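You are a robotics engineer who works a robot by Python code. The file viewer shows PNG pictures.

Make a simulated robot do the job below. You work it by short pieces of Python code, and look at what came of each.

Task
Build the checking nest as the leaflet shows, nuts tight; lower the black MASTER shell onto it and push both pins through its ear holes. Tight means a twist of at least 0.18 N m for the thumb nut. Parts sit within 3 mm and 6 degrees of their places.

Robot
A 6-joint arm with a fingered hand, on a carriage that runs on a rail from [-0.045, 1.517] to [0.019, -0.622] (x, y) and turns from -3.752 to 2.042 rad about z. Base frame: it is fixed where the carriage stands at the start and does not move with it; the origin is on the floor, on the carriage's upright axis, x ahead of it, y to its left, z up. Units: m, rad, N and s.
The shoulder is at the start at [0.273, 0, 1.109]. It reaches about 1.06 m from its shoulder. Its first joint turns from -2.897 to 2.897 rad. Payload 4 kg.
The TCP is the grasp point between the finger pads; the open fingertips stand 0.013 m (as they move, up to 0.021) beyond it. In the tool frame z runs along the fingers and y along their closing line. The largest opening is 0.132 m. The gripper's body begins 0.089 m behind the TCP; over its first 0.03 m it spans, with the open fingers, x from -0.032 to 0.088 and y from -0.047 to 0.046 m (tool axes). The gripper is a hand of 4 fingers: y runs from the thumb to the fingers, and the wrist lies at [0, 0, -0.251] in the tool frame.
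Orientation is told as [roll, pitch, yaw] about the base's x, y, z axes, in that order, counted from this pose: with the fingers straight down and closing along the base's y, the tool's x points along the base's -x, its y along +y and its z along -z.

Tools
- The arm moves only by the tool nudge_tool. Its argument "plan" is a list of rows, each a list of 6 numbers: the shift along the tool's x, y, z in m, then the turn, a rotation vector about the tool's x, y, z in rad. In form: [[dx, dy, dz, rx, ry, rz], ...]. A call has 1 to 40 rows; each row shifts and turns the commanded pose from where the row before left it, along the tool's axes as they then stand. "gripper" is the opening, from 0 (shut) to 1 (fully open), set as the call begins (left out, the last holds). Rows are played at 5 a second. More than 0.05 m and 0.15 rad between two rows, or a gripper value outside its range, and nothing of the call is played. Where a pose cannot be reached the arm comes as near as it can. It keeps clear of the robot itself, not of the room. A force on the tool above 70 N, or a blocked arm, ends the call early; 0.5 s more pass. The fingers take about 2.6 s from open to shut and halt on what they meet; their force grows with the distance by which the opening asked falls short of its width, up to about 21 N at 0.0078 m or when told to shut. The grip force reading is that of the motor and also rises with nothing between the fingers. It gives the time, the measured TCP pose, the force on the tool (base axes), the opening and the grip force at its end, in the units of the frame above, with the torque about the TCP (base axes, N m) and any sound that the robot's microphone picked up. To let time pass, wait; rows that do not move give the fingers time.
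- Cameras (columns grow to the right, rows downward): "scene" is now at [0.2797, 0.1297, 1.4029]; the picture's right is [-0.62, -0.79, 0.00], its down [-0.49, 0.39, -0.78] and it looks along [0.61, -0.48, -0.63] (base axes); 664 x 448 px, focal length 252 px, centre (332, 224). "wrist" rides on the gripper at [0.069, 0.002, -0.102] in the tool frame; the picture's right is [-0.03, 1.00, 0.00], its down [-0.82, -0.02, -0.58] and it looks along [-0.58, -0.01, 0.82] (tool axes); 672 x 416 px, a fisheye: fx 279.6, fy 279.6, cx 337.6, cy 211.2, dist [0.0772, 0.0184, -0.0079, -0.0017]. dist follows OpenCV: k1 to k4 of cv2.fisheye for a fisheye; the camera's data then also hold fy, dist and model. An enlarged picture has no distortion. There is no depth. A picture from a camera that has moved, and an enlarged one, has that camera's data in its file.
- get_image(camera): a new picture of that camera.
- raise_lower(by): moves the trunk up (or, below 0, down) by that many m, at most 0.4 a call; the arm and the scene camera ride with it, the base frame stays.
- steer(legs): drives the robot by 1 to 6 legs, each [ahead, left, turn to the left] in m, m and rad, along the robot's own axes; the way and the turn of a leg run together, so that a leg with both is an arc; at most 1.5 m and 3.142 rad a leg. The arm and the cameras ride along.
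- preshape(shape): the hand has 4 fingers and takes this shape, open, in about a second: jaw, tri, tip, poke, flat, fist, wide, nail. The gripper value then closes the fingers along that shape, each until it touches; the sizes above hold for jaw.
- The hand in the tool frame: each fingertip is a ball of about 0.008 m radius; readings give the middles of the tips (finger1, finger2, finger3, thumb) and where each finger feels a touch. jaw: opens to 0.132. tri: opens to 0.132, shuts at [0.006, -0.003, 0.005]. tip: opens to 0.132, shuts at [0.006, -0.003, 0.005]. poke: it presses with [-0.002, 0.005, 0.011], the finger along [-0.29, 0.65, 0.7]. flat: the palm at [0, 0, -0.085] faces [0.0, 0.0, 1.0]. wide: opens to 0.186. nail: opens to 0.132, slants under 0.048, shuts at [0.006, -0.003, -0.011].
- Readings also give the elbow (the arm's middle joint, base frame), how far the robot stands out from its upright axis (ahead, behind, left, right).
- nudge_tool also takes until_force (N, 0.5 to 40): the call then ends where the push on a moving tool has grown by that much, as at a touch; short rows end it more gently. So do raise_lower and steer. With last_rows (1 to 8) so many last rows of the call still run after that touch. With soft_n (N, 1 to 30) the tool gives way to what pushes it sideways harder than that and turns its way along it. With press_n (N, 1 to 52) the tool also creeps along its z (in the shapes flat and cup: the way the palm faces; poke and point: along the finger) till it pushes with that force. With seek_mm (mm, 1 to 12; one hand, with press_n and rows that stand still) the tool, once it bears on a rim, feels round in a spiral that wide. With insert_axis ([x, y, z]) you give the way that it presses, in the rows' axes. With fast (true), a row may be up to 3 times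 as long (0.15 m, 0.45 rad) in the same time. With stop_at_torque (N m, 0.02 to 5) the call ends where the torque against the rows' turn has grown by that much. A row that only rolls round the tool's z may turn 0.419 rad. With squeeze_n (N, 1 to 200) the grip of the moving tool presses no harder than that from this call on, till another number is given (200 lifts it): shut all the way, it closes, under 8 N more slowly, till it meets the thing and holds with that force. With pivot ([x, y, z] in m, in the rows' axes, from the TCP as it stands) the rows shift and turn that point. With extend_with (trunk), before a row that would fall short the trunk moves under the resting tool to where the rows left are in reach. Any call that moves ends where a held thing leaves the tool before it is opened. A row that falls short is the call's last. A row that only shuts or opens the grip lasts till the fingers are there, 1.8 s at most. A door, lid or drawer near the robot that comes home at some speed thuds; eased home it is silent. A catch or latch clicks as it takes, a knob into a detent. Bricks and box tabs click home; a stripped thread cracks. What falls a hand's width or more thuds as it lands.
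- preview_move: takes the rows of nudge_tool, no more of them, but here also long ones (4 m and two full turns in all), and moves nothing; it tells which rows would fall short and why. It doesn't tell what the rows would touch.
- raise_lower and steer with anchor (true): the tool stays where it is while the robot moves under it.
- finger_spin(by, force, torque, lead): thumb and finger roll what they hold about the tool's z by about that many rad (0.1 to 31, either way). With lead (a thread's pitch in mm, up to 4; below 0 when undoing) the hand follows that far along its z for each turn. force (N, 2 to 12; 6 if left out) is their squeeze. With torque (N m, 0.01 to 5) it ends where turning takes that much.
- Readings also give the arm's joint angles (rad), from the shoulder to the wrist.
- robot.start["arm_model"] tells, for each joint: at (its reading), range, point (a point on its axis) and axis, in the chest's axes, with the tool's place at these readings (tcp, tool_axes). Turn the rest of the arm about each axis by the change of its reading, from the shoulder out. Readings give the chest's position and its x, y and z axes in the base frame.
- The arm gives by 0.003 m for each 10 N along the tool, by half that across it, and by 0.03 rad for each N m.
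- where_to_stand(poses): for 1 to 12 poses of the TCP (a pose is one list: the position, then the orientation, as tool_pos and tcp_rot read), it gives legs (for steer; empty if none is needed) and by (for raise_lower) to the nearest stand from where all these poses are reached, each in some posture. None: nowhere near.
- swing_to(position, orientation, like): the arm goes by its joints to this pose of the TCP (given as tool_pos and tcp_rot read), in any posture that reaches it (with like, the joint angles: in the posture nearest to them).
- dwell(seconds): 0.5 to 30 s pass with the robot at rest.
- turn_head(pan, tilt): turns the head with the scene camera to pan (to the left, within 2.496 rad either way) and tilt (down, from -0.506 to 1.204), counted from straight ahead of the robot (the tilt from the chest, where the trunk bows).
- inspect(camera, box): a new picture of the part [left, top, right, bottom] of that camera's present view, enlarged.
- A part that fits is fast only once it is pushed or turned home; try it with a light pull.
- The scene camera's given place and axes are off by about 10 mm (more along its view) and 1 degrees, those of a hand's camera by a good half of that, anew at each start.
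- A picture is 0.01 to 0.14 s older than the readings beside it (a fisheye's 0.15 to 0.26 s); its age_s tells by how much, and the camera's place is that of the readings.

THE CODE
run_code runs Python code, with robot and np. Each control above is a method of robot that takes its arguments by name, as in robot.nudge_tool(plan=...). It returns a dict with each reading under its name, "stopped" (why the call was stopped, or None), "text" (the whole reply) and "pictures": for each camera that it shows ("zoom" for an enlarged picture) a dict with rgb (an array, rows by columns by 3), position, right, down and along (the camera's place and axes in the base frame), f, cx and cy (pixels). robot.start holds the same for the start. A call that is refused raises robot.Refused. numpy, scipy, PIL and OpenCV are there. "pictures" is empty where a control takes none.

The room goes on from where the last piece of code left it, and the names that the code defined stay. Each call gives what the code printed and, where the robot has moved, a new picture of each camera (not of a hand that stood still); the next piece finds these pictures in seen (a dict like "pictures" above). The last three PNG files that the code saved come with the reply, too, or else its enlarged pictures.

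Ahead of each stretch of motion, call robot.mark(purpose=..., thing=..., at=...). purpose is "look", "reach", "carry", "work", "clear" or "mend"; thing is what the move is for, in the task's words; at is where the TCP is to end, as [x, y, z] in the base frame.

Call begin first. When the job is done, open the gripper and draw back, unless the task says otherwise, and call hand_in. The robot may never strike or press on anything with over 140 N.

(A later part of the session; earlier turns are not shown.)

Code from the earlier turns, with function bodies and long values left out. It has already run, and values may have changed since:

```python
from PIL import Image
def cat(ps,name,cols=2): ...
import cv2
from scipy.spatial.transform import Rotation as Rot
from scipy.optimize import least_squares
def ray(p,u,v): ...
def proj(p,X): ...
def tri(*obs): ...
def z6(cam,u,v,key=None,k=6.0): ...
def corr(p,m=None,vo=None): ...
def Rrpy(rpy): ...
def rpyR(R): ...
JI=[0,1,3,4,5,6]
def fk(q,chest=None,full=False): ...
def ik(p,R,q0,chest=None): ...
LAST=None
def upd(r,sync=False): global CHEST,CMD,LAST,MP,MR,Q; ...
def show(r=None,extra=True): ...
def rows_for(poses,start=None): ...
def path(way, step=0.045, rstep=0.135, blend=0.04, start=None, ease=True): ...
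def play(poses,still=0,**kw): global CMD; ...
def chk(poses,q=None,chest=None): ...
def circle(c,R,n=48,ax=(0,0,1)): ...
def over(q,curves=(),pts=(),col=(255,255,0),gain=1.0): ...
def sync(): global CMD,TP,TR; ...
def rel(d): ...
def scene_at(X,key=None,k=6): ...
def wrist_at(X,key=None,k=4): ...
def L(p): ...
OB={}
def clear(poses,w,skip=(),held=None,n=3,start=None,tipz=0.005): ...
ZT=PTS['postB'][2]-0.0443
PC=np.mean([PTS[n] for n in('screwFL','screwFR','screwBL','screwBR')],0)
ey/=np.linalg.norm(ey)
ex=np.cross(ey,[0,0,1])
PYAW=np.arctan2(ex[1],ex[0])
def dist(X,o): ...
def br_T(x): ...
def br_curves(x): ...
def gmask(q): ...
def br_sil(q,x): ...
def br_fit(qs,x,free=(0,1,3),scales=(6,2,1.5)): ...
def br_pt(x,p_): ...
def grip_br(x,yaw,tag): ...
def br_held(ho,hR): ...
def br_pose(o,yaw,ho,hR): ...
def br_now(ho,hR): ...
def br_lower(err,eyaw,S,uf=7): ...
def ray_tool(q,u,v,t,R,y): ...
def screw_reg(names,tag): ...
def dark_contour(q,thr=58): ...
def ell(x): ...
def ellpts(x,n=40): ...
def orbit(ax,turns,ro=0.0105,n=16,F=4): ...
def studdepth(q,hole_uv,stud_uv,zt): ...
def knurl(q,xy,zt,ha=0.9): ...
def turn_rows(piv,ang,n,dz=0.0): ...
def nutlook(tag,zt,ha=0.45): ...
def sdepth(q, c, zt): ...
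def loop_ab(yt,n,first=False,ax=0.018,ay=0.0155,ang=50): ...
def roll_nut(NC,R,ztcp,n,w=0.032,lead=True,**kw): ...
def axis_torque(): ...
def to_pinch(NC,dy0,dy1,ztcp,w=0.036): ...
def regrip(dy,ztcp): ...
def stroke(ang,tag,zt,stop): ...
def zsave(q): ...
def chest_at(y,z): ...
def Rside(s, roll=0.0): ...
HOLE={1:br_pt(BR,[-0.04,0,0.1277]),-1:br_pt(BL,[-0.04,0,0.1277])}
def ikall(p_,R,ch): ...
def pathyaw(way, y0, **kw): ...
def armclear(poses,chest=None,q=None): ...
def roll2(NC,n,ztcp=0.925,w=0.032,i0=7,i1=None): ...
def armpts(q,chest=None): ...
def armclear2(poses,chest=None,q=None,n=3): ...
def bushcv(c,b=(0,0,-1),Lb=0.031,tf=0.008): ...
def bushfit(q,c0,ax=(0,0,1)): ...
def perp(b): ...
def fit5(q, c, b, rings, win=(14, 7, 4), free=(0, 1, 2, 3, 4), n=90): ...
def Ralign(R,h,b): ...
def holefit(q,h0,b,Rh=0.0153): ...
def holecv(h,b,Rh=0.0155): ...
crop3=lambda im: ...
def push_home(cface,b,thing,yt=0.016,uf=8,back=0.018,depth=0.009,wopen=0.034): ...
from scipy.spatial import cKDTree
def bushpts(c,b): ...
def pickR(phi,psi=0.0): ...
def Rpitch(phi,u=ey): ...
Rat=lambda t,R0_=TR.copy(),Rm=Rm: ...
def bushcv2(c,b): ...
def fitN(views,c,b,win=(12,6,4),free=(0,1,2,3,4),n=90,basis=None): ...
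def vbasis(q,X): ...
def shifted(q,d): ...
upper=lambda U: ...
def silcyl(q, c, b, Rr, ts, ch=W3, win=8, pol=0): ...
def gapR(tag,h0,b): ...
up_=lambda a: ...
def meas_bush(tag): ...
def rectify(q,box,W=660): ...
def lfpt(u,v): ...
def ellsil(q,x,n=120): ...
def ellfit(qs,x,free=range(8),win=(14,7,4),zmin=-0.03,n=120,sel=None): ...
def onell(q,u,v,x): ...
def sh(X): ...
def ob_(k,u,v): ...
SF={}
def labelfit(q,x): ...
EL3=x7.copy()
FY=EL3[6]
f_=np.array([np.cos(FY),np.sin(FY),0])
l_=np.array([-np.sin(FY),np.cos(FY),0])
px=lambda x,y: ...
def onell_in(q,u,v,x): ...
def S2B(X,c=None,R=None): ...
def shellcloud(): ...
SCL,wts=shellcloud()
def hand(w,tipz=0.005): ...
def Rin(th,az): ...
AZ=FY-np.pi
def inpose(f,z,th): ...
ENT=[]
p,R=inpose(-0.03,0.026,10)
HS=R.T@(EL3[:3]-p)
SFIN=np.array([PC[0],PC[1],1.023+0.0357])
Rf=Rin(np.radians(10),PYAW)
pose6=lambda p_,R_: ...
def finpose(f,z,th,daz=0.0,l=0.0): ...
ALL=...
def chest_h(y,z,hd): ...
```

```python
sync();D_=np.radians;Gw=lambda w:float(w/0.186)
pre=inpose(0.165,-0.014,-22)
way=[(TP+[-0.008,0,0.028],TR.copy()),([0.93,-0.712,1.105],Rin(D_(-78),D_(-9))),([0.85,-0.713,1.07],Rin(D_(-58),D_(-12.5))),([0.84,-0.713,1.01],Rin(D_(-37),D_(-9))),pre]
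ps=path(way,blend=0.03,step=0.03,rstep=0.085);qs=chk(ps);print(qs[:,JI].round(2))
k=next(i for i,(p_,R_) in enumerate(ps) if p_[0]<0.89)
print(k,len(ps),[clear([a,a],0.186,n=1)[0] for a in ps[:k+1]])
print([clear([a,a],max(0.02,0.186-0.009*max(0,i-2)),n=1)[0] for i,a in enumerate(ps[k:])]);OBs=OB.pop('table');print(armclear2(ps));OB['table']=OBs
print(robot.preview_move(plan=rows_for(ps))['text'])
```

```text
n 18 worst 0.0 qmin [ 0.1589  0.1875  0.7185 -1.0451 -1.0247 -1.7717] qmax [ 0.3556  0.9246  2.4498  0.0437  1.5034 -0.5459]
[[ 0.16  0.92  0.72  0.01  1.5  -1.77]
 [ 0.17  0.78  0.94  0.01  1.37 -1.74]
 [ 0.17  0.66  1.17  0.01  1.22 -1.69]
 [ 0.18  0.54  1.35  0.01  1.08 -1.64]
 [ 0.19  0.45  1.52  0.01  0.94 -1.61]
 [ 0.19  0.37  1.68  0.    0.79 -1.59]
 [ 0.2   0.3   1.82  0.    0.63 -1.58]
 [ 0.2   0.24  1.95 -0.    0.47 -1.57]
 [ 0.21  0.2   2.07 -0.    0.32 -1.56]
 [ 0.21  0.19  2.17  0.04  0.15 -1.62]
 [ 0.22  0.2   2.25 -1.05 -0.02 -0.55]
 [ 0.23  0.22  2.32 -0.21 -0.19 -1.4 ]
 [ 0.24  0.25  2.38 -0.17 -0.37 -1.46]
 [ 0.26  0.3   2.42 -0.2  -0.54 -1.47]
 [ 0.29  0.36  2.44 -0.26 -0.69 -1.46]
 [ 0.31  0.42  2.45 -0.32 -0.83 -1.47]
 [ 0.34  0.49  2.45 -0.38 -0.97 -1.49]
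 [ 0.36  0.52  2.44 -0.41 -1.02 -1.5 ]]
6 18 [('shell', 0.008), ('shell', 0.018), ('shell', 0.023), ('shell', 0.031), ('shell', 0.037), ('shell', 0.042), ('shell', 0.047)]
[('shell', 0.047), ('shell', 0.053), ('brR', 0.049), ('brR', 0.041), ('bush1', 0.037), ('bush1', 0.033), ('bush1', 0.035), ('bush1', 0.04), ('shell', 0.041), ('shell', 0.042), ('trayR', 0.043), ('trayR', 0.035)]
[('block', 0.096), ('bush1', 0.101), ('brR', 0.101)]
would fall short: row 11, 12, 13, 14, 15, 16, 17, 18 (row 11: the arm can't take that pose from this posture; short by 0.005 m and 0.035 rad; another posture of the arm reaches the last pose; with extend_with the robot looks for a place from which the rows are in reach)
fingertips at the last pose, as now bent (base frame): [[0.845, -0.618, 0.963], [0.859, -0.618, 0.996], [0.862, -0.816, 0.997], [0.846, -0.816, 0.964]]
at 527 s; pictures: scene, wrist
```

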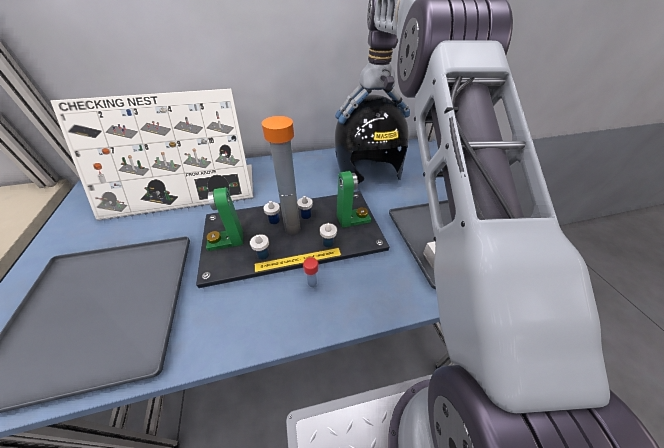

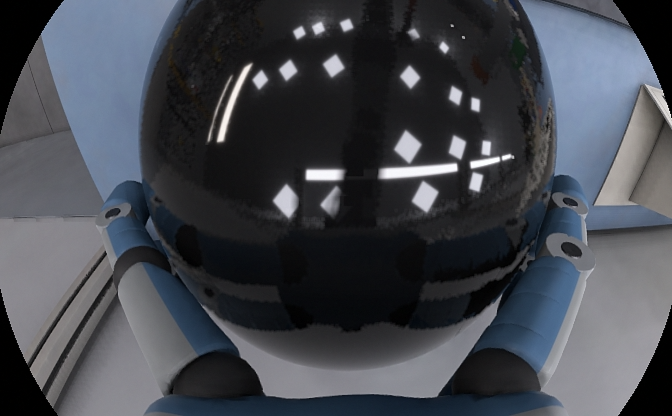

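```python
q2=qs.copy()
for i in range(len(q2)):
    w=np.clip((-q2[i,5]-0.3)/0.5,0,1);j57=q2[i,6]+q2[i,4]*np.cos(q2[i,5])
    if i>=8: q2[i,4]*=w;q2[i,6]=j57-q2[i,4]*np.cos(q2[i,5])
off=ps[0][0]-fk(qs[0])[0]
ps2=[fk(q_) for q_ in q2];print(q2[8:,JI].round(2));print(robot.preview_move(plan=rows_for(ps2))['text'])
for i0 in(5,6,7,8):
    pj=[fk(qs[i0]+(qs[-1]-qs[i0])*t) for t in np.linspace(0,1,12)];print(i0,ps[i0][0].round(3),clear(pj,0.186,n=2),clear(pj,0.10,n=2),max(p_[0] for p_,_ in pj))
```

```text
[[ 0.21  0.2   2.07 -0.    0.32 -1.57]
 [ 0.21  0.19  2.17  0.    0.15 -1.58]
 [ 0.22  0.2   2.25 -0.   -0.02 -1.59]
 [ 0.23  0.22  2.32 -0.   -0.19 -1.6 ]
 [ 0.24  0.25  2.38 -0.02 -0.37 -1.6 ]
 [ 0.26  0.3   2.42 -0.1  -0.54 -1.56]
 [ 0.29  0.36  2.44 -0.2  -0.69 -1.51]
 [ 0.31  0.42  2.45 -0.32 -0.83 -1.47]
 [ 0.34  0.49  2.45 -0.38 -0.97 -1.49]
 [ 0.36  0.52  2.44 -0.41 -1.02 -1.5 ]]
every row is in reach
fingertips at the last pose, as now bent (base frame): [[0.845, -0.618, 0.963], [0.86, -0.618, 0.996], [0.862, -0.816, 0.997], [0.847, -0.816, 0.964]]
5 [ 0.907 -0.712  1.095] [('shell', -0.012), ('bush1', 0.033)] [('shell', -0.012), ('trayR', 0.033)] 0.9262163146747205
6 [ 0.889 -0.713  1.087] [('shell', -0.01), ('bush1', 0.033)] [('shell', -0.012), ('trayR', 0.034)] 0.909388098435791
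7 [ 0.87  -0.713  1.079] [('shell', -0.005), ('bush1', 0.033)] [('shell', -0.01), ('trayR', 0.035)] 0.893811932720346
8 [ 0.856 -0.713  1.07 ] [('shell', 0.01), ('bush1', 0.033)] [('shell', -0.007), ('trayR', 0.035)] 0.8820641228967344
at 527 s; pictures: scene, wrist
```

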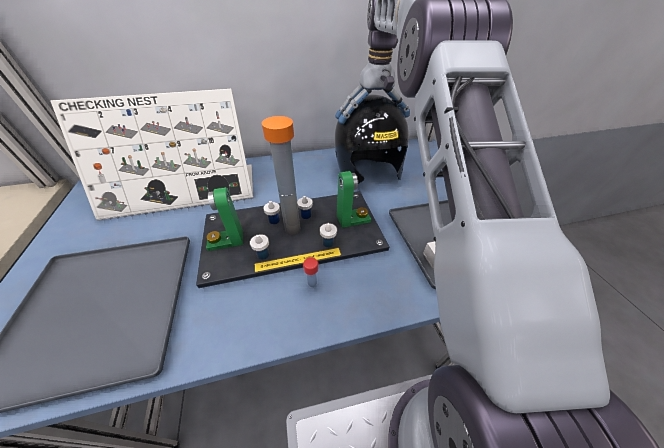

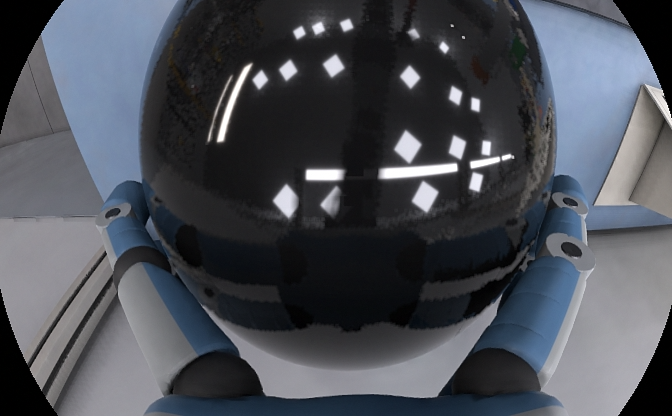

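```python
robot.mark(purpose='clear',thing='MASTER shell',at=L(ps2[6][0]))
play([],still=1,gripper=1.0,squeeze_n=200);sync();print(LAST['fingertips'],LAST['contact_force'])
CMD=list(fk(Q));play(ps2[:7]);print(Q[JI],q2[6][JI],CHEST[0],LAST['stopped'])
robot.mark(purpose='reach',thing='MASTER shell',at=L(inpose(-0.03,0.026,10)[0]))
CMD=list(fk(Q));ps3=[]
for q_,(p_,R_) in zip(q2[7:],ps2[7:]):
    qq,_=ik(p_,R_,q_);j57=qq[6]+qq[4]*np.cos(qq[5]);qq[4]=q_[4];qq[6]=j57-qq[4]*np.cos(qq[5]);qq[5]=q_[5] if abs(q_[5])<0.1 else qq[5];ps3.append(fk(qq))
r=robot.preview_move(plan=rows_for(ps3));print(r['text'].split('\n')[0],np.abs(np.array([a[0]-b[0] for a,b in zip(ps3,ps2[7:])])).max())
if 'every row' in r['text']:
    play(ps3,gripper=Gw(0.02));sync();show()
    q=corr(z6('wrist',336,230,'w176_a',k=1.15));s=scene_at(EL3[:3]+[-0.1,0,0],'s176_a',k=3.5)
    pts=[S2B(v*[1,s_,1])[0] for n_,v in SF.items() for s_ in(1,-1)]
    cat([over(q,pts=pts,gain=2),over(s,pts=pts,gain=2)],'a.png')
```

```text
[[0.0187, 0.1002, -0.0107], [-0.0184, 0.1013, -0.0114], [-0.018, -0.1041, -0.0133], [0.02, -0.1001, -0.0142]] [0.7, 0.1, 4.9]
[ 0.201  0.305  1.826  0.003  0.62  -1.597] [ 0.1969  0.302   1.8177  0.0013  0.6333 -1.5804] [ 0.2995 -0.5953  1.0888] None
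every row is in reach 3.988763545970109e-05
t 534.0 pos [0.8633, -0.7147, 0.979] rot [0.007, -1.185, 0.01] F [0.8, 0.0, -0.2] T [0.01, -0.01, -0.02] w 0.0195 ff 0.1 stop: None
    fingertips: [[0.0174, 0.0176, 0.0047], [-0.0179, 0.0181, 0.0062], [-0.0177, -0.0183, 0.0048], [0.0184, -0.0194, 0.0055]]
    joint angles: [0.358, 0.524, 0.0, 2.438, -0.412, -1.019, -1.491]
    joints allow a turn about the tool's z of: [4.363, -1.396]
at 534 s; pictures: scene, wrist, a.png
```

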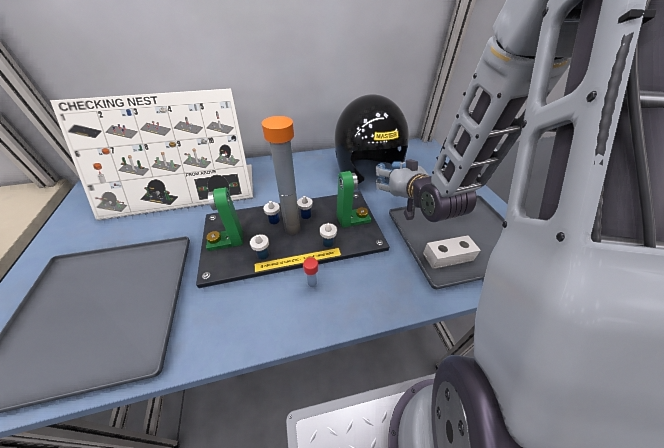

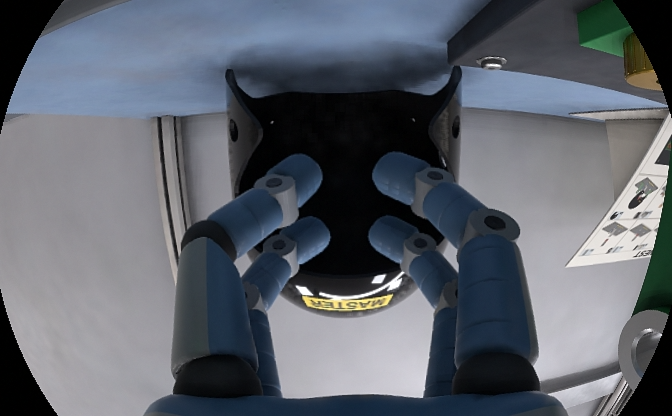

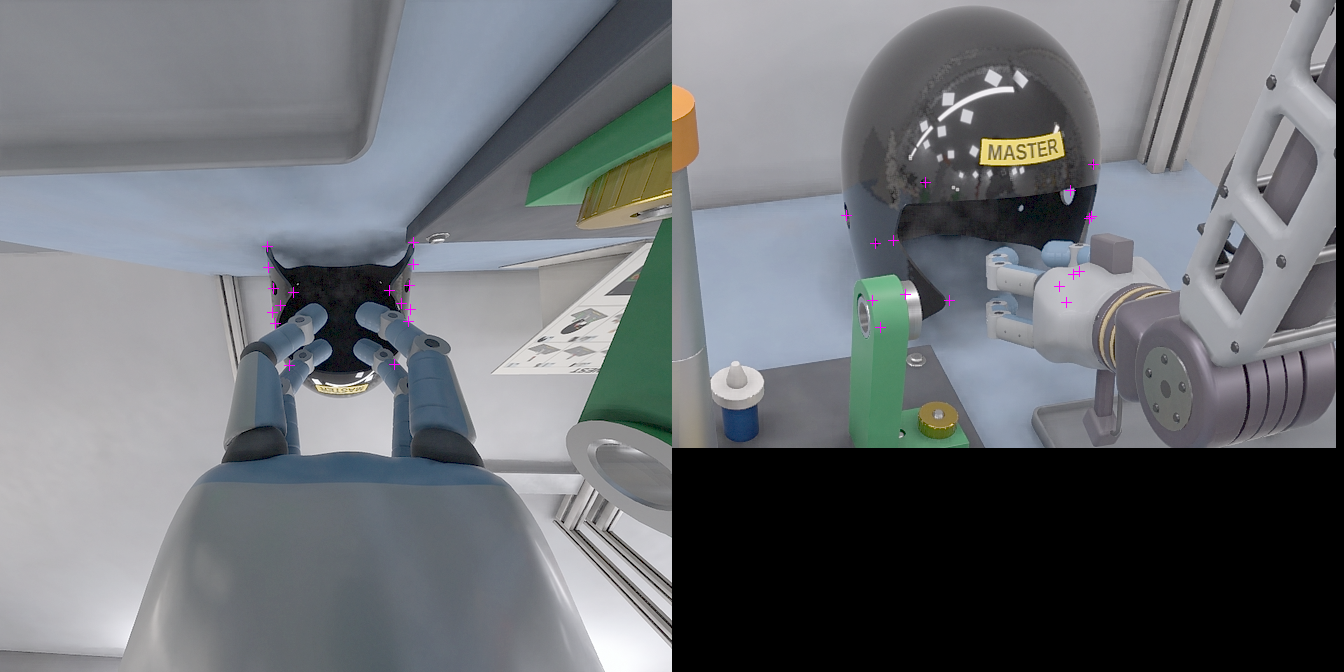

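```python
q=wrist_at(S2B([0.09,0,-0.02])[0],'w177_a',k=2.4)
brow=S2B([[0.0849,-0.0841,0.0199],[0.0963,-0.0733,0.0261],[0.106,-0.0613,0.0307],[0.1216,-0.029,0.0374],[0.1255,0,0.0394],[0.1216,0.029,0.0374],[0.106,0.0613,0.0307],[0.0963,0.0733,0.0261],[0.0849,0.0841,0.0199]])
pts=[S2B(v*[1,s_,1])[0] for n_,v in SF.items() for s_ in(1,-1)]
s=scene_at(TP-TR[:,2]*0.1,'s177_a',k=5);H=hand(0.02);cv=[circle(TP+TR@h[:3],h[3],16,ax=TP+TR@h[:3]-s['position']) for h in H[-15:]]
cat([cv2.resize(over(q,[brow],pts=pts,gain=2.5),(900,900)),over(s,cv,gain=1.5)],'a.png')
```

```text
at 534 s; pictures: a.png
```

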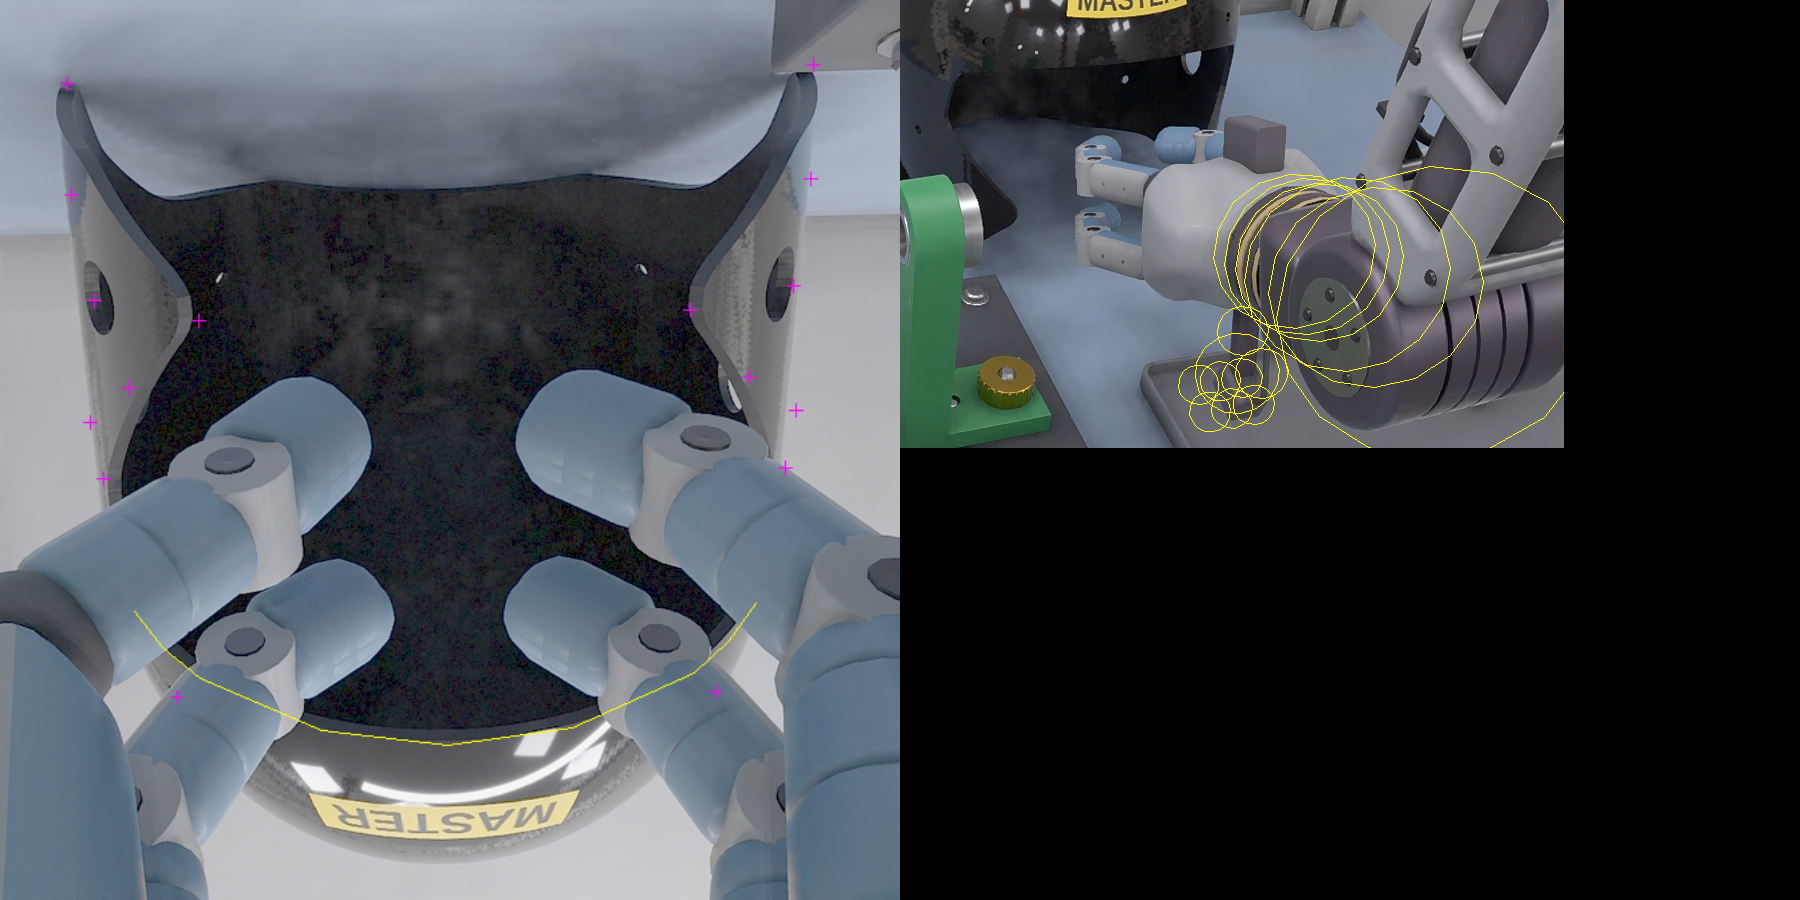

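```python
k9=q['rgb'].shape[0]/900
Xr,r_=tri((q,220*k9,278*k9),px(1070,281));SF['rearhole']=sh(Xr);print('rear hole',SF['rearhole'],r_,sh(onell_in(q,641*k9,269*k9,EL3)))
EL3[1]-=0.001;OB['shell']=('p',cKDTree(S2B(SCL)))
ENT=[(0.13,-0.018,-20),(0.10,-0.019,-16.5),(0.075,-0.019,-13),(0.05,-0.017,-8),(0.025,-0.008,-2),(0.0,0.003,4),(-0.015,0.011,7.5),(-0.03,0.019,10)]
sync();W_=[inpose(*e) for e in ENT]
psA=path(W_[:3],blend=0.01,step=0.02);play(psA)
psB=path(W_[3:5],blend=0.005,step=0.01,rstep=0.03,ease=False);play(psB,until_force=4);print(LAST['stopped'],LAST['contact_force'])
if not LAST['stopped']:
    psC=path(W_[5:],blend=0.005,step=0.01,rstep=0.03,ease=False);print(clear(psC,0.14,n=3));play(psC,until_force=4,gripper=Gw(0.14))
sync();show();print(sh(TP))
q=corr(z6('wrist',336,160,'w178_a',k=1.0));s=scene_at(EL3[:3]+[-0.05,0,0],'s178_a',k=3.5)
pts=[S2B(v*[1,s_,1])[0] for n_,v in SF.items() for s_ in(1,-1)]
cat([over(q,pts=[p_ for p_ in pts if (p_-q['position'])@np.array(q['along'])>0.01],gain=2.5),over(s,pts=pts,gain=2)],'a.png')
```

```text
rear hole [-0.0455  0.0861 -0.0764] [0.0001, 0.0001] [-0.038  -0.0801 -0.076 ]
None [-0.2, -0.6, 0.2]
[('table', 0.006), ('shell', 0.008), ('trayR', 0.021)]
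t 541.0 pos [1.0569, -0.7106, 1.0134] rot [-3.111, -1.395, 3.123] F [0.1, -0.8, 0.6] T [-0.03, -0.02, 0.01] w 0.1359 ff 0.1 stop: None
    fingertips: [[0.0184, 0.078, 0.0033], [-0.018, 0.078, 0.0025], [-0.018, -0.0781, 0.0035], [0.0178, -0.0779, 0.0032]]
    joint angles: [0.23, 0.925, 0.0, 1.881, -0.243, -1.419, -1.496]
    joints allow a turn about the tool's z of: [4.363, -1.396]
[-0.0296  0.001   0.0206]
at 541 s; pictures: scene, wrist, a.png
```

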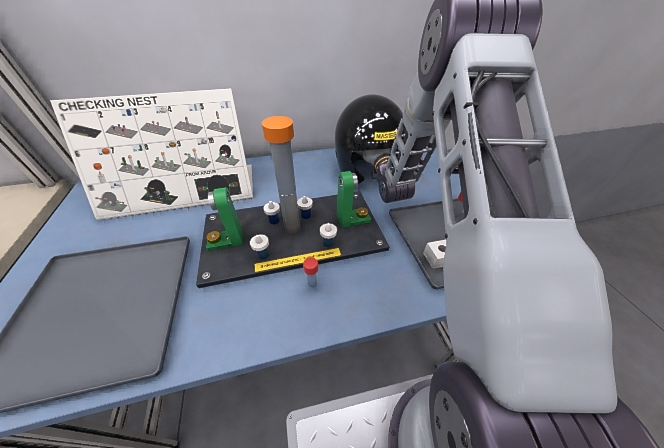

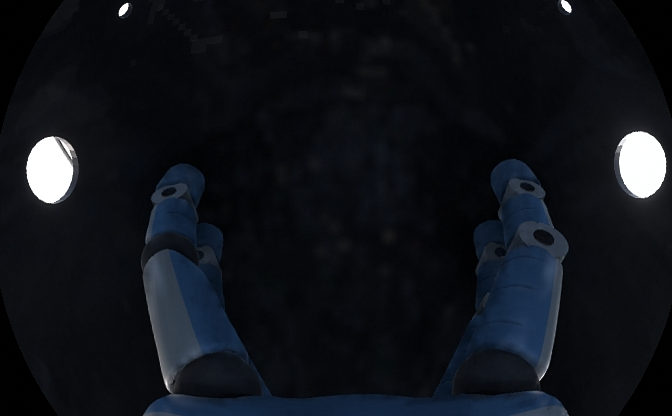

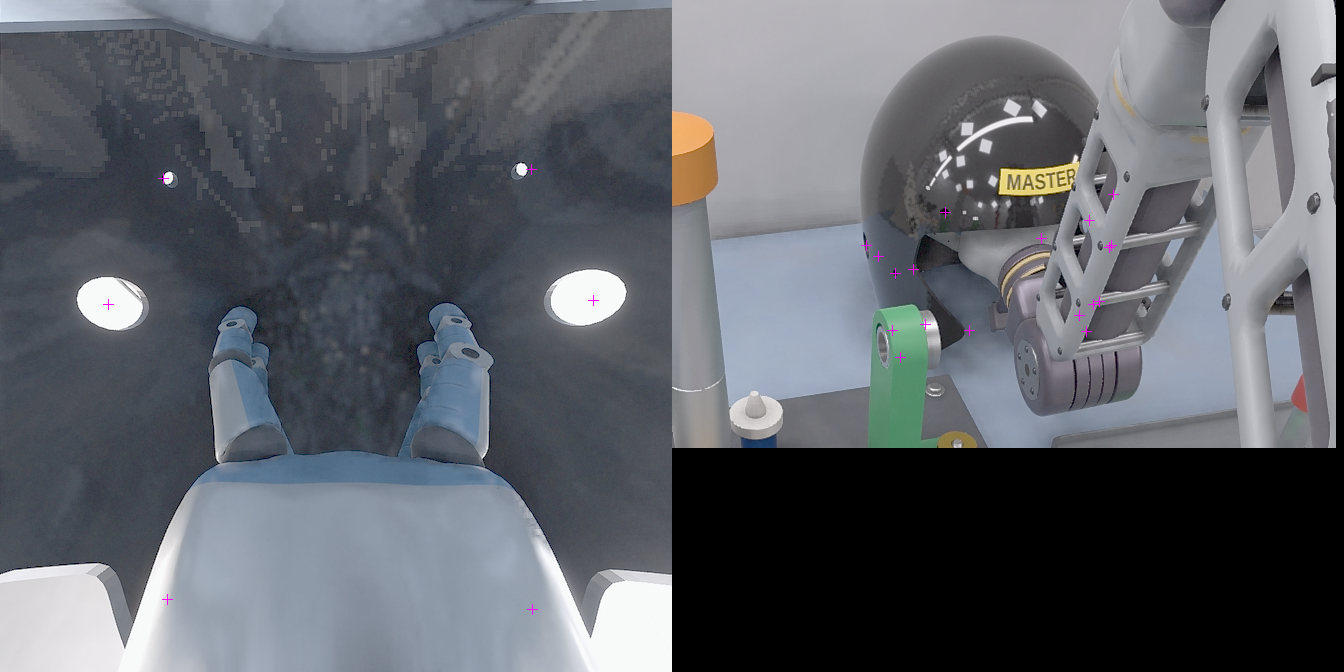

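```python
def blob(X,Rm,tag=None):
    q=wrist_at(X,tag,k=4);u,v=proj(q,X)[0];D=np.linalg.norm(X-q['position']);rp=Rm/D*q['f']
    im=cv2.GaussianBlur(q['rgb'].astype(np.float32).max(2),(0,0),1.2);yy,xx=np.mgrid[:im.shape[0],:im.shape[1]];win=np.hypot(xx-u,yy-v)<rp*1.6+0.012/D*q['f']
    lo=np.percentile(im[win],20);hi=np.percentile(im[win],99.7);m=((im>lo+0.45*(hi-lo))&win).astype(np.uint8);cs,_=cv2.findContours(m,cv2.RETR_EXTERNAL,cv2.CHAIN_APPROX_NONE);c=cv2.convexHull(max(cs,key=cv2.contourArea));M=cv2.moments(c)
    return q,M['m10']/M['m00']+.5,M['m01']/M['m00']+.5,np.sqrt(M['m00']/np.pi)/q['f']*D
FT={}
for n_,Rm in(('ear',0.0125),('rearhole',0.003)):
    for s_ in(1,-1):
        X=S2B(SF[n_]*[1,s_,1])[0];q,u,v,r_=blob(X,Rm);o,d=ray(q,u,v);Xn=o+d*((X-o)@d);FT[n_,s_]=(np.array([(Xn-EL3[:3])@f_,(Xn-EL3[:3])@l_,Xn[2]-EL3[2]]),Rm);print(n_,s_,FT[n_,s_][0],SF[n_]*[1,s_,1],round(r_,4))
def shellpose(c0,R0_,prior=0.02):
    ob=[]
    for k_,(X,Rm) in FT.items():
        q,u,v,r_=blob(c0+R0_@X,Rm);o,d=ray(q,u,v);ob.append((X,o,d))
    def f(x):
        R=Rot.from_rotvec(x[3:]).as_matrix()@R0_;r=[]
        for X,o,d in ob: e=c0+x[:3]+R@X-o;r+=list(e-d*(e@d))
        return np.array(r+list(prior*x[:3])+list(prior*0.1*x[3:]))
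    s_=least_squares(f,np.zeros(6));return c0+s_.x[:3],Rot.from_rotvec(s_.x[3:]).as_matrix()@R0_,np.abs(s_.fun[:-6]).max()
RS0=np.stack([f_,l_,[0,0,1.]],1);print(shellpose(EL3[:3],RS0))
def att(R): return dict(face=round(float(np.degrees(np.arctan2(R[1,0],R[0,0]))%360),1),noseup=round(float(np.degrees(np.arcsin(R[2,0]))),1),leftup=round(float(np.degrees(np.arcsin(R[2,1]))),1))
robot.mark(purpose='reach',thing='MASTER shell',at=L(inpose(-0.03,0.0255,10)[0]))
play([inpose(-0.03,0.0255,10)],still=7,gripper=1.0);sync();show()
SCc,SRr,e=shellpose(EL3[:3],RS0);print(SCc-EL3[:3],att(SRr),e)
Image.fromarray(np.zeros((8,8,3),np.uint8)).save('a.png')
```

```text
ear 1 [-0.0015  0.1103 -0.036 ] [-0.0007  0.1107 -0.0358] 0.0245
ear -1 [-0.0024 -0.11   -0.0365] [-0.0007 -0.1107 -0.0358] 0.0267
rearhole 1 [-0.0467  0.0846 -0.0766] [-0.0455  0.0861 -0.0764] 0.0045
rearhole -1 [-0.0477 -0.0834 -0.0766] [-0.0455 -0.0861 -0.0764] 0.005
(array([ 1.0271, -0.7114,  0.9929]), array([[-0.9999,  0.0151,  0.0033],
       [-0.0151, -0.9999, -0.001 ],
       [ 0.0032, -0.001 ,  1.    ]]), np.float64(0.00010641293337109164))
t 543.1 pos [1.0568, -0.7108, 1.0172] rot [3.117, -1.394, -3.108] F [-0.4, 0.3, -5.5] T [0.03, -0.08, 0.0] w 0.1827 ff 0.1 stop: None
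    mean force: [-0.31, -0.1, -3.02]
    fingertips: [[0.0175, 0.0972, -0.0091], [-0.0176, 0.0927, -0.0045], [-0.0184, -0.0909, -0.0026], [0.0188, -0.0972, -0.0117]]
    touch: [[0.0233, 0.1072, -0.0062], [-0.0232, 0.1018, -0.0023], [-0.024, -0.0999, 0.0001], [0.0225, -0.1052, -0.007]]
    joint angles: [0.229, 0.918, 0.0, 1.885, -0.241, -1.419, -1.487]
    joints allow a turn about the tool's z of: [4.363, -1.396]
[0.001  0.0026 0.0003] {'face': 180.6, 'noseup': -0.4, 'leftup': -0.1} 0.0003805662353268224
at 543 s; pictures: scene, wrist, a.png
```

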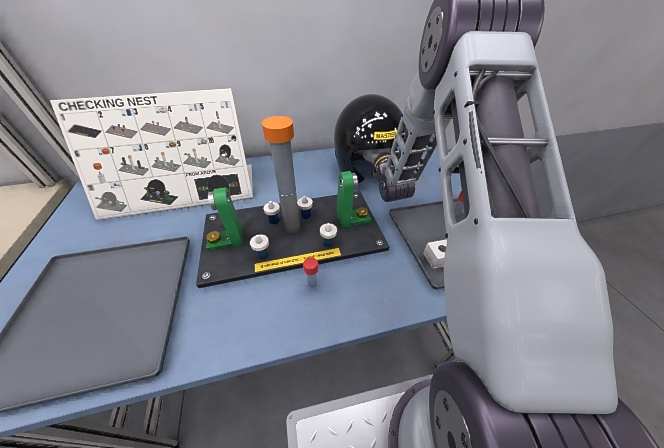

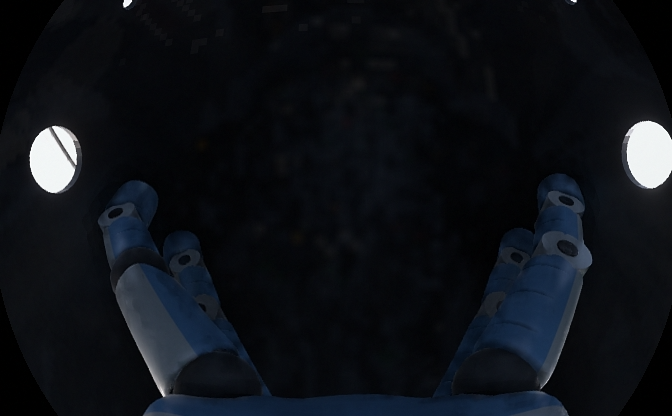

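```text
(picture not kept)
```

```python
robot.mark(purpose='carry',thing='MASTER shell',at=L(finpose(-0.03,0.0255,10)[0]))
HSc=TR.T@(SCc-TP);HSR=TR.T@SRr;print(HSc)
play([rel([0,0,z]) for z in(0.003,0.007,0.011,0.015)],still=3);sync();show()
SCc,SRr,e=shellpose(TP+TR@HSc,TR@HSR);print(SCc-EL3[:3],att(SRr),e,'in tool',TR.T@(SCc-TP))
s=scene_at(EL3[:3]+[-0.05,0,0],'s180_a',k=3.5)
Image.fromarray(over(s,pts=[SCc+SRr@(v*[1,s_,1]) for v in SF.values() for s_ in(1,-1)],gain=2)).save('a.png')
```

```text
[ 0.0188  0.0031 -0.0329]
t 545.1 pos [1.0592, -0.71, 1.0305] rot [3.125, -1.393, -3.11] F [0.1, -1.2, -6.4] T [0.0, -0.06, 0.0] w 0.1837 ff 0.1 stop: None
    mean force: [0.17, -0.02, -6.1]
    fingertips: [[0.0174, 0.0972, -0.0072], [-0.0179, 0.0924, -0.0027], [-0.018, -0.0936, -0.0041], [0.019, -0.0989, -0.0129]]
    touch: [[0.0239, 0.1052, -0.0047], [-0.0228, 0.1005, -0.0003], [-0.0224, -0.101, -0.001], [0.0228, -0.1058, -0.0071]]
    joint angles: [0.227, 0.89, 0.0, 1.89, -0.239, -1.396, -1.482]
    joints allow a turn about the tool's z of: [4.363, -1.396]
[0.0029 0.0023 0.0139] {'face': 180.4, 'noseup': -0.8, 'leftup': -0.1} 0.0001756751266015627 in tool [ 0.0187  0.0022 -0.0327]
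at 545 s; pictures: scene, wrist, a.png
```

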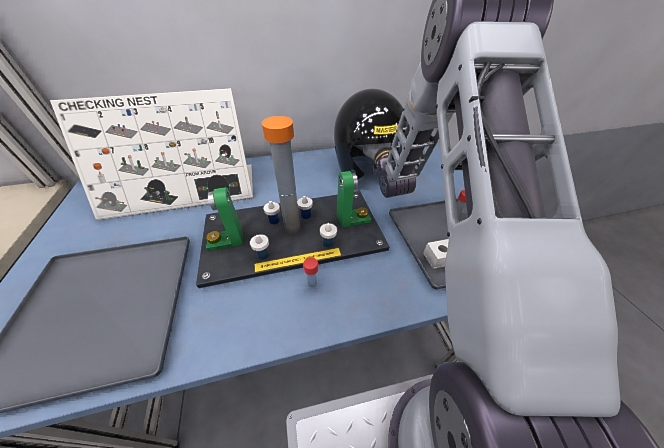

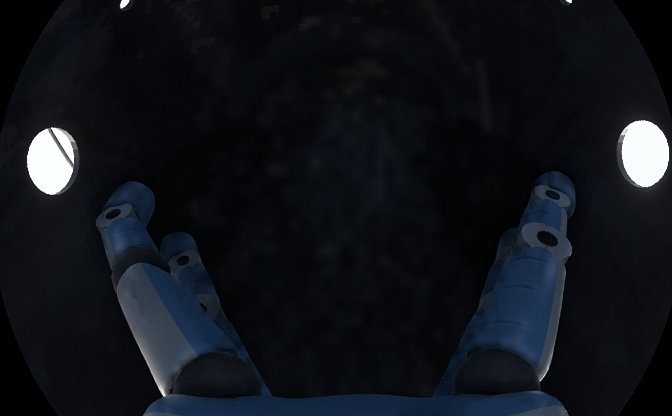

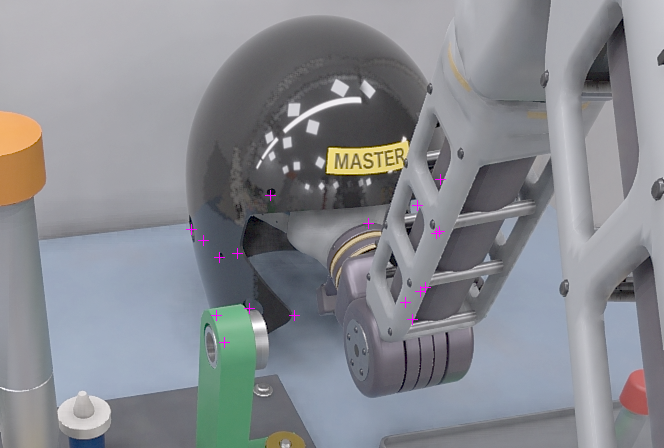

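```python
HSc=TR.T@(SCc-TP);HSR=TR.T@SRr;p0=TP.copy()
r=robot.raise_lower(by=0.205);upd(r,sync=True);sync();show();print(TP-p0,CHEST[0])
SCc,SRr,e=shellpose(TP+TR@HSc,TR@HSR);print(SCc,att(SRr),e,'in tool',TR.T@(SCc-TP),np.degrees(Rot.from_matrix(HSR.T@TR.T@SRr).as_rotvec()))
HSc=TR.T@(SCc-TP);HSR=TR.T@SRr
RSF=np.stack([-ex,-ey,[0,0,1.]],1)
def tool_for(c,Rs=RSF): R=Rs@HSR.T;return (np.array(c)-R@HSc,R)
OBshell=OB.pop('shell',None);OB['column_cap']=('c',np.array([0.784,-0.4281]),0.028,1.149,1.175)
def shellclear(poses,n=3,skip=()):
    out={};Sx=SCL[::7]@HSR.T+HSc
    for p_,R_ in poses:
        X=p_+Sx@R_.T
        for k,o in OB.items():
            if k not in skip: out[k]=min(out.get(k,9),float(dist(X,o).min()))
    return [(k,round(v,3)) for k,v in sorted(out.items(),key=lambda t:t[1])[:n]]
way=[tool_for([0.97,-0.66,1.30]),tool_for([0.86,-0.52,1.325]),tool_for([SFIN[0]-0.008,SFIN[1],1.322]),tool_for([SFIN[0]-0.008,SFIN[1],1.305])]
ps=path(way,blend=0.04,step=0.028);print(shellclear(ps),clear(ps,0.17,n=3),armclear2(ps));qs=chk(ps)
dn=[tool_for([SFIN[0]-0.008*(z>1.16),SFIN[1],z]) for z in np.arange(1.30,1.085,-0.02)]+[tool_for(SFIN+[0,0,0.02])];print(shellclear(dn),clear(dn,0.17,n=3));chk(dn,qs[-1])
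print(robot.preview_move(plan=rows_for(ps+dn))['text'].split('\n')[0])
Image.fromarray(np.zeros((8,8,3),np.uint8)).save('a.png')
```

```text
t 548.1 pos [1.0591, -0.7111, 1.2361] rot [3.121, -1.394, -3.111] F [0.8, 0.7, -5.4] T [0.04, -0.07, 0.02] w 0.1829 ff 0.1 stop: None
    fingertips: [[0.0186, 0.0959, -0.0063], [-0.0175, 0.0908, -0.0035], [-0.018, -0.0936, -0.0041], [0.0175, -0.1005, -0.0141]]
    touch: [[0.0224, 0.1049, -0.0045], [-0.0219, 0.0997, -0.0001], [-0.022, -0.1017, -0.0023], [0.0235, -0.1065, -0.0075]]
    joint angles: [0.176, 1.117, 0.0, 1.29, -0.218, -1.028, -1.419]
[-0.0002 -0.0002  0.2045] [ 0.1414 -0.5957  1.2939]
[ 1.0301 -0.7102  1.2111] {'face': 179.9, 'noseup': -1.1, 'leftup': -0.2} 0.00017532696105235224 in tool [ 0.0189  0.0014 -0.0321] [-0.0932  0.4607 -0.3885]
[('column_cap', 0.031), ('column', 0.043), ('brR', 0.148)] [('column_cap', 0.056), ('column', 0.068), ('bush1', 0.146)] [('column_cap', 0.129), ('bush1', 0.139), ('column', 0.14)]
n 17 worst 0.0 qmin [-0.3603  0.5631  1.3384 -0.2123 -1.372  -1.695 ] qmax [ 0.1694  1.0803  2.1788  0.3198 -1.0352 -1.4264]
[('pegBR_cone', 0.003), ('pegBL_cone', 0.003), ('pegFL_cone', 0.005)] [('column_cap', 0.025), ('column', 0.027), ('brR', 0.039)]
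n 12 worst 0.0 qmin [-0.3603  0.5995  1.9828  0.3074 -1.7029 -1.6842] qmax [-0.3541  1.1322  2.1785  0.3191 -1.3825 -1.5792]
every row is in reach
at 548 s; pictures: scene, wrist, a.png
```

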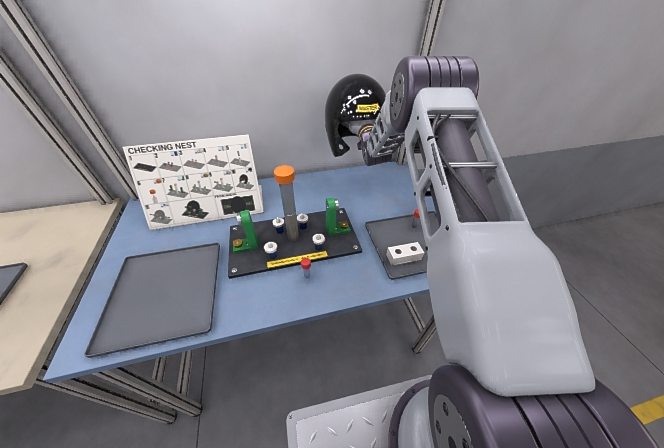

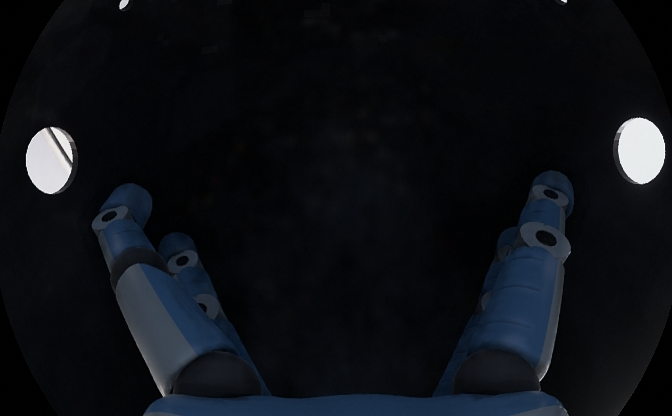

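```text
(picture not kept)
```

```python
way=[tool_for([0.97,-0.66,1.30]),tool_for([0.86,-0.52,1.325]),tool_for([SFIN[0]-0.004,SFIN[1],1.325]),tool_for([SFIN[0]-0.004,SFIN[1],1.165])]
ps=path(way,blend=0.035,step=0.024);print(shellclear(ps),clear(ps,0.17,n=3),len(ps))
if shellclear(ps)[0][1]>0.015 and clear(ps,0.17,n=1)[0][1]>0.012:
    play(ps);sync();show()
    SCc,SRr,e=shellpose(TP+TR@HSc,TR@HSR);print(SCc,att(SRr),e,'in tool',TR.T@(SCc-TP),np.degrees(Rot.from_matrix(HSR.T@TR.T@SRr).as_rotvec()))
    q=corr(z6('wrist',336,100,'w182_a',k=1.0));s=scene_at(np.array([0.78,-0.43,1.06]),'s182_a',k=3.2)
    pts=[SCc+SRr@(v*[1,s_,1]) for v in SF.values() for s_ in(1,-1)];cvs=[circle([*PC[:2],z],r) for z,r in((1.149,0.028),(1.10,0.02))]
    cat([over(q,cvs[:1],gain=2),over(s,holecv(HOLE[1],ey)+holecv(HOLE[-1],-ey),pts=pts,gain=2)],'a.png')
```

```text
[('column_cap', 0.03), ('brL', 0.035), ('brR', 0.035)] [('column_cap', 0.023), ('column', 0.031), ('brR', 0.115)] 25
t 553.7 pos [0.8058, -0.4282, 1.1896] rot [3.121, -1.41, -3.076] F [0.3, -0.6, -5.9] T [0.02, -0.05, -0.03] w 0.1829 ff 0.0 stop: None
    fingertips: [[0.0177, 0.0962, -0.0072], [-0.0175, 0.0908, -0.0035], [-0.018, -0.0936, -0.0041], [0.0175, -0.1005, -0.0141]]
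    touch: [[0.023, 0.1052, -0.0054], [-0.0222, 0.0997, -0.0014], [-0.0229, -0.1021, -0.0017], [0.023, -0.1072, -0.0087]]
    joint angles: [-0.356, 0.922, 0.0, 2.107, 0.307, -1.623, -1.602]
    joints allow a turn about the tool's z of: [4.538, -1.396]
[ 0.7773 -0.4313  1.1664] {'face': 183.8, 'noseup': -1.1, 'leftup': -0.1} 0.0005436994878385143 in tool [ 0.0193 -0.002  -0.0315] [0.0865 1.0018 1.9529]
at 554 s; pictures: scene, wrist, a.png
```

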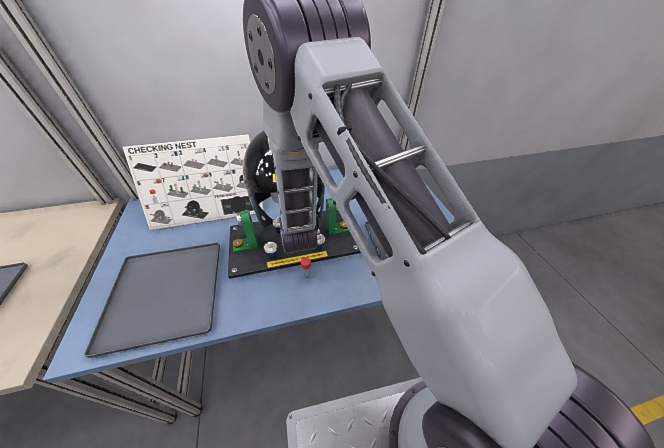

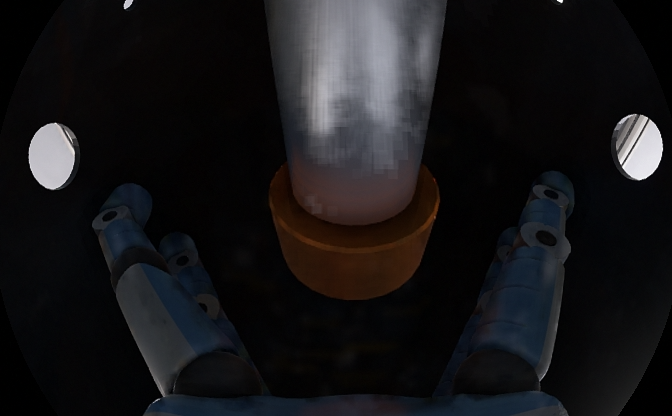

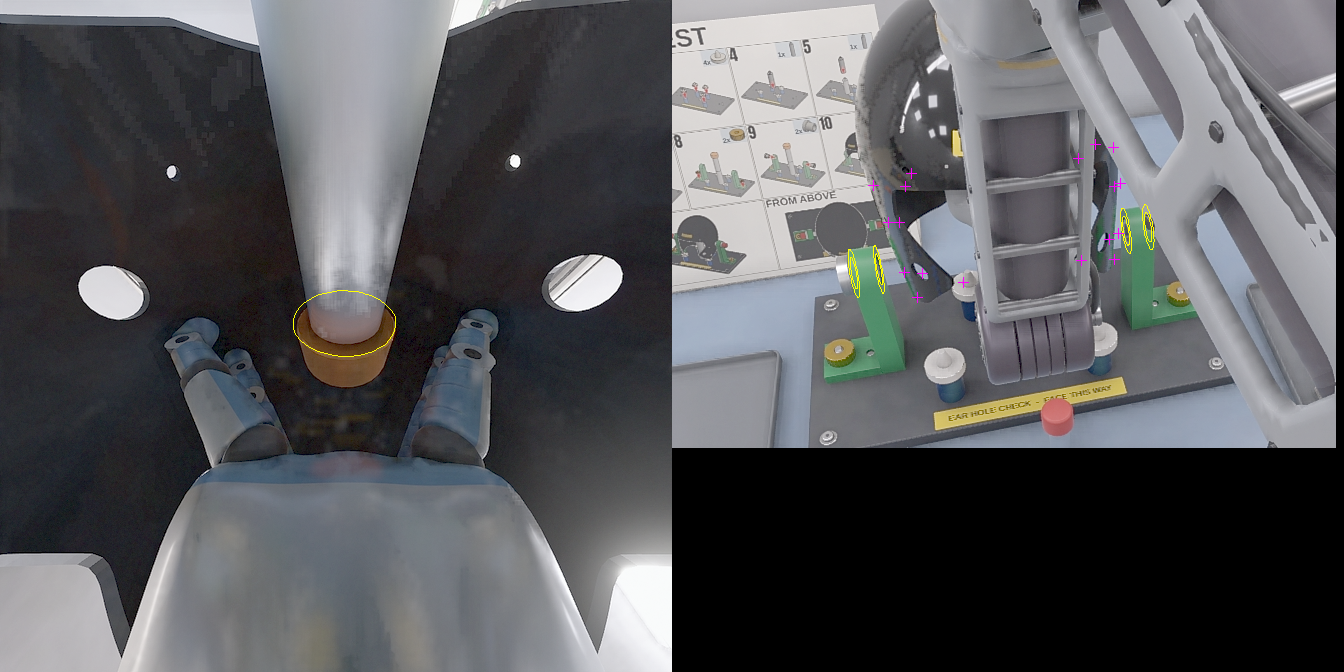

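```python
def holeray(X,nrm,Rm,tag=None):
    q=wrist_at(X,tag,k=4.5);q2=dict(q);q2['rgb']=(np.sqrt(np.minimum(q['rgb'].astype(np.float32),70)/70)*255)
    c=X
    for Rw in((30,14,6,4),): c,_,g=fitN([(q2,[(0,Rm,(1/3,1/3,1/3),1,None)],1)],c,nrm,win=Rw,free=(0,1),basis=vbasis(q,X))
    return q,c,g
FT2={('ear',s_):(np.array([-0.0012,0.1062*s_,-0.036]),np.array([0,s_,-0.08]),0.0122) for s_ in(1,-1)}
FT2.update({('rear',s_):(np.array([-0.0455,0.081*s_,-0.0748]),np.array([-0.42,0.8*s_,-0.42]),0.003) for s_ in(1,-1)})
def shellpose2(c0,R0_,extra=(),show_=None):
    ob=list(extra);ims=[]
    for k_,(X,nr,Rm) in FT2.items():
        X0=c0+R0_@X
        if k_[0]=='rear':
            q,u,v,_=blob(X0,Rm);o,d=ray(q,u,v);Xo=X+nr*0.003;ob.append((Xo,o,d));continue
        q,u,v,_=blob(X0,Rm);o,d=ray(q,u,v);X0=o+d*((X0-o)@d);n_=R0_@nr/np.linalg.norm(nr);q,c,g=holeray(X0,n_,Rm);o,d=ray(q,*proj(q,c)[0]);ob.append((X,o,d));ims.append(over(q,[circle(c,Rm,ax=n_)],gain=2))
    def f(x):
        R=Rot.from_rotvec(x[3:]).as_matrix()@R0_;r=[]
        for X,o,d in ob: e=c0+x[:3]+R@X-o;r+=list(e-d*(e@d))
        return np.array(r+list(0.02*x[:3])+list(0.002*x[3:]))
    s_=least_squares(f,np.zeros(6))
    if show_ is not None: show_+=ims
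    return c0+s_.x[:3],Rot.from_rotvec(s_.x[3:]).as_matrix()@R0_,np.abs(s_.fun[:-6]).max()
ims=[];c_,R_,e=shellpose2(SCc,SRr,show_=ims);print(c_,att(R_),e,'in tool',TR.T@(c_-TP))
def colfit():
    q=wrist_at(np.array([*PC[:2],1.149]),None,k=2.5);c,_,g=fitN([(q,[(0,0.028,(1,0,-1),1,(70,180)),(0,0.028,(1,0,0),0,(0,70)),(0.026,0.028,(1,0,-1),1,(0,60))],1)],[*PC[:2],1.149],[0,0,1],win=(24,10,4),free=(0,1,2));return q,c,g
q,cc_,g=colfit();print('cap',cc_-[*PC[:2],1.149],g);ims.append(over(q,[circle(cc_,0.028),circle(cc_+[0,0,0.026],0.028)],gain=2))
s=scene_at(c_+R_@[0.096,0,-0.06],'s183_a',k=5);ims.append(over(s,holecv(HOLE[1],ey)+holecv(HOLE[-1],-ey),pts=[c_+R_@(v*[1,s_,1]) for v in SF.values() for s_ in(1,-1)],gain=2))
cat(ims,'a.png')
```

```text
[ 0.7803 -0.4294  1.167 ] {'face': 182.2, 'noseup': 0.6, 'leftup': -0.2} 5.07884329651459e-05 in tool [ 0.0191 -0.0003 -0.0284]
cap [0.0011 0.0009 0.004 ] 0.9647058823529412
at 554 s; pictures: a.png
```

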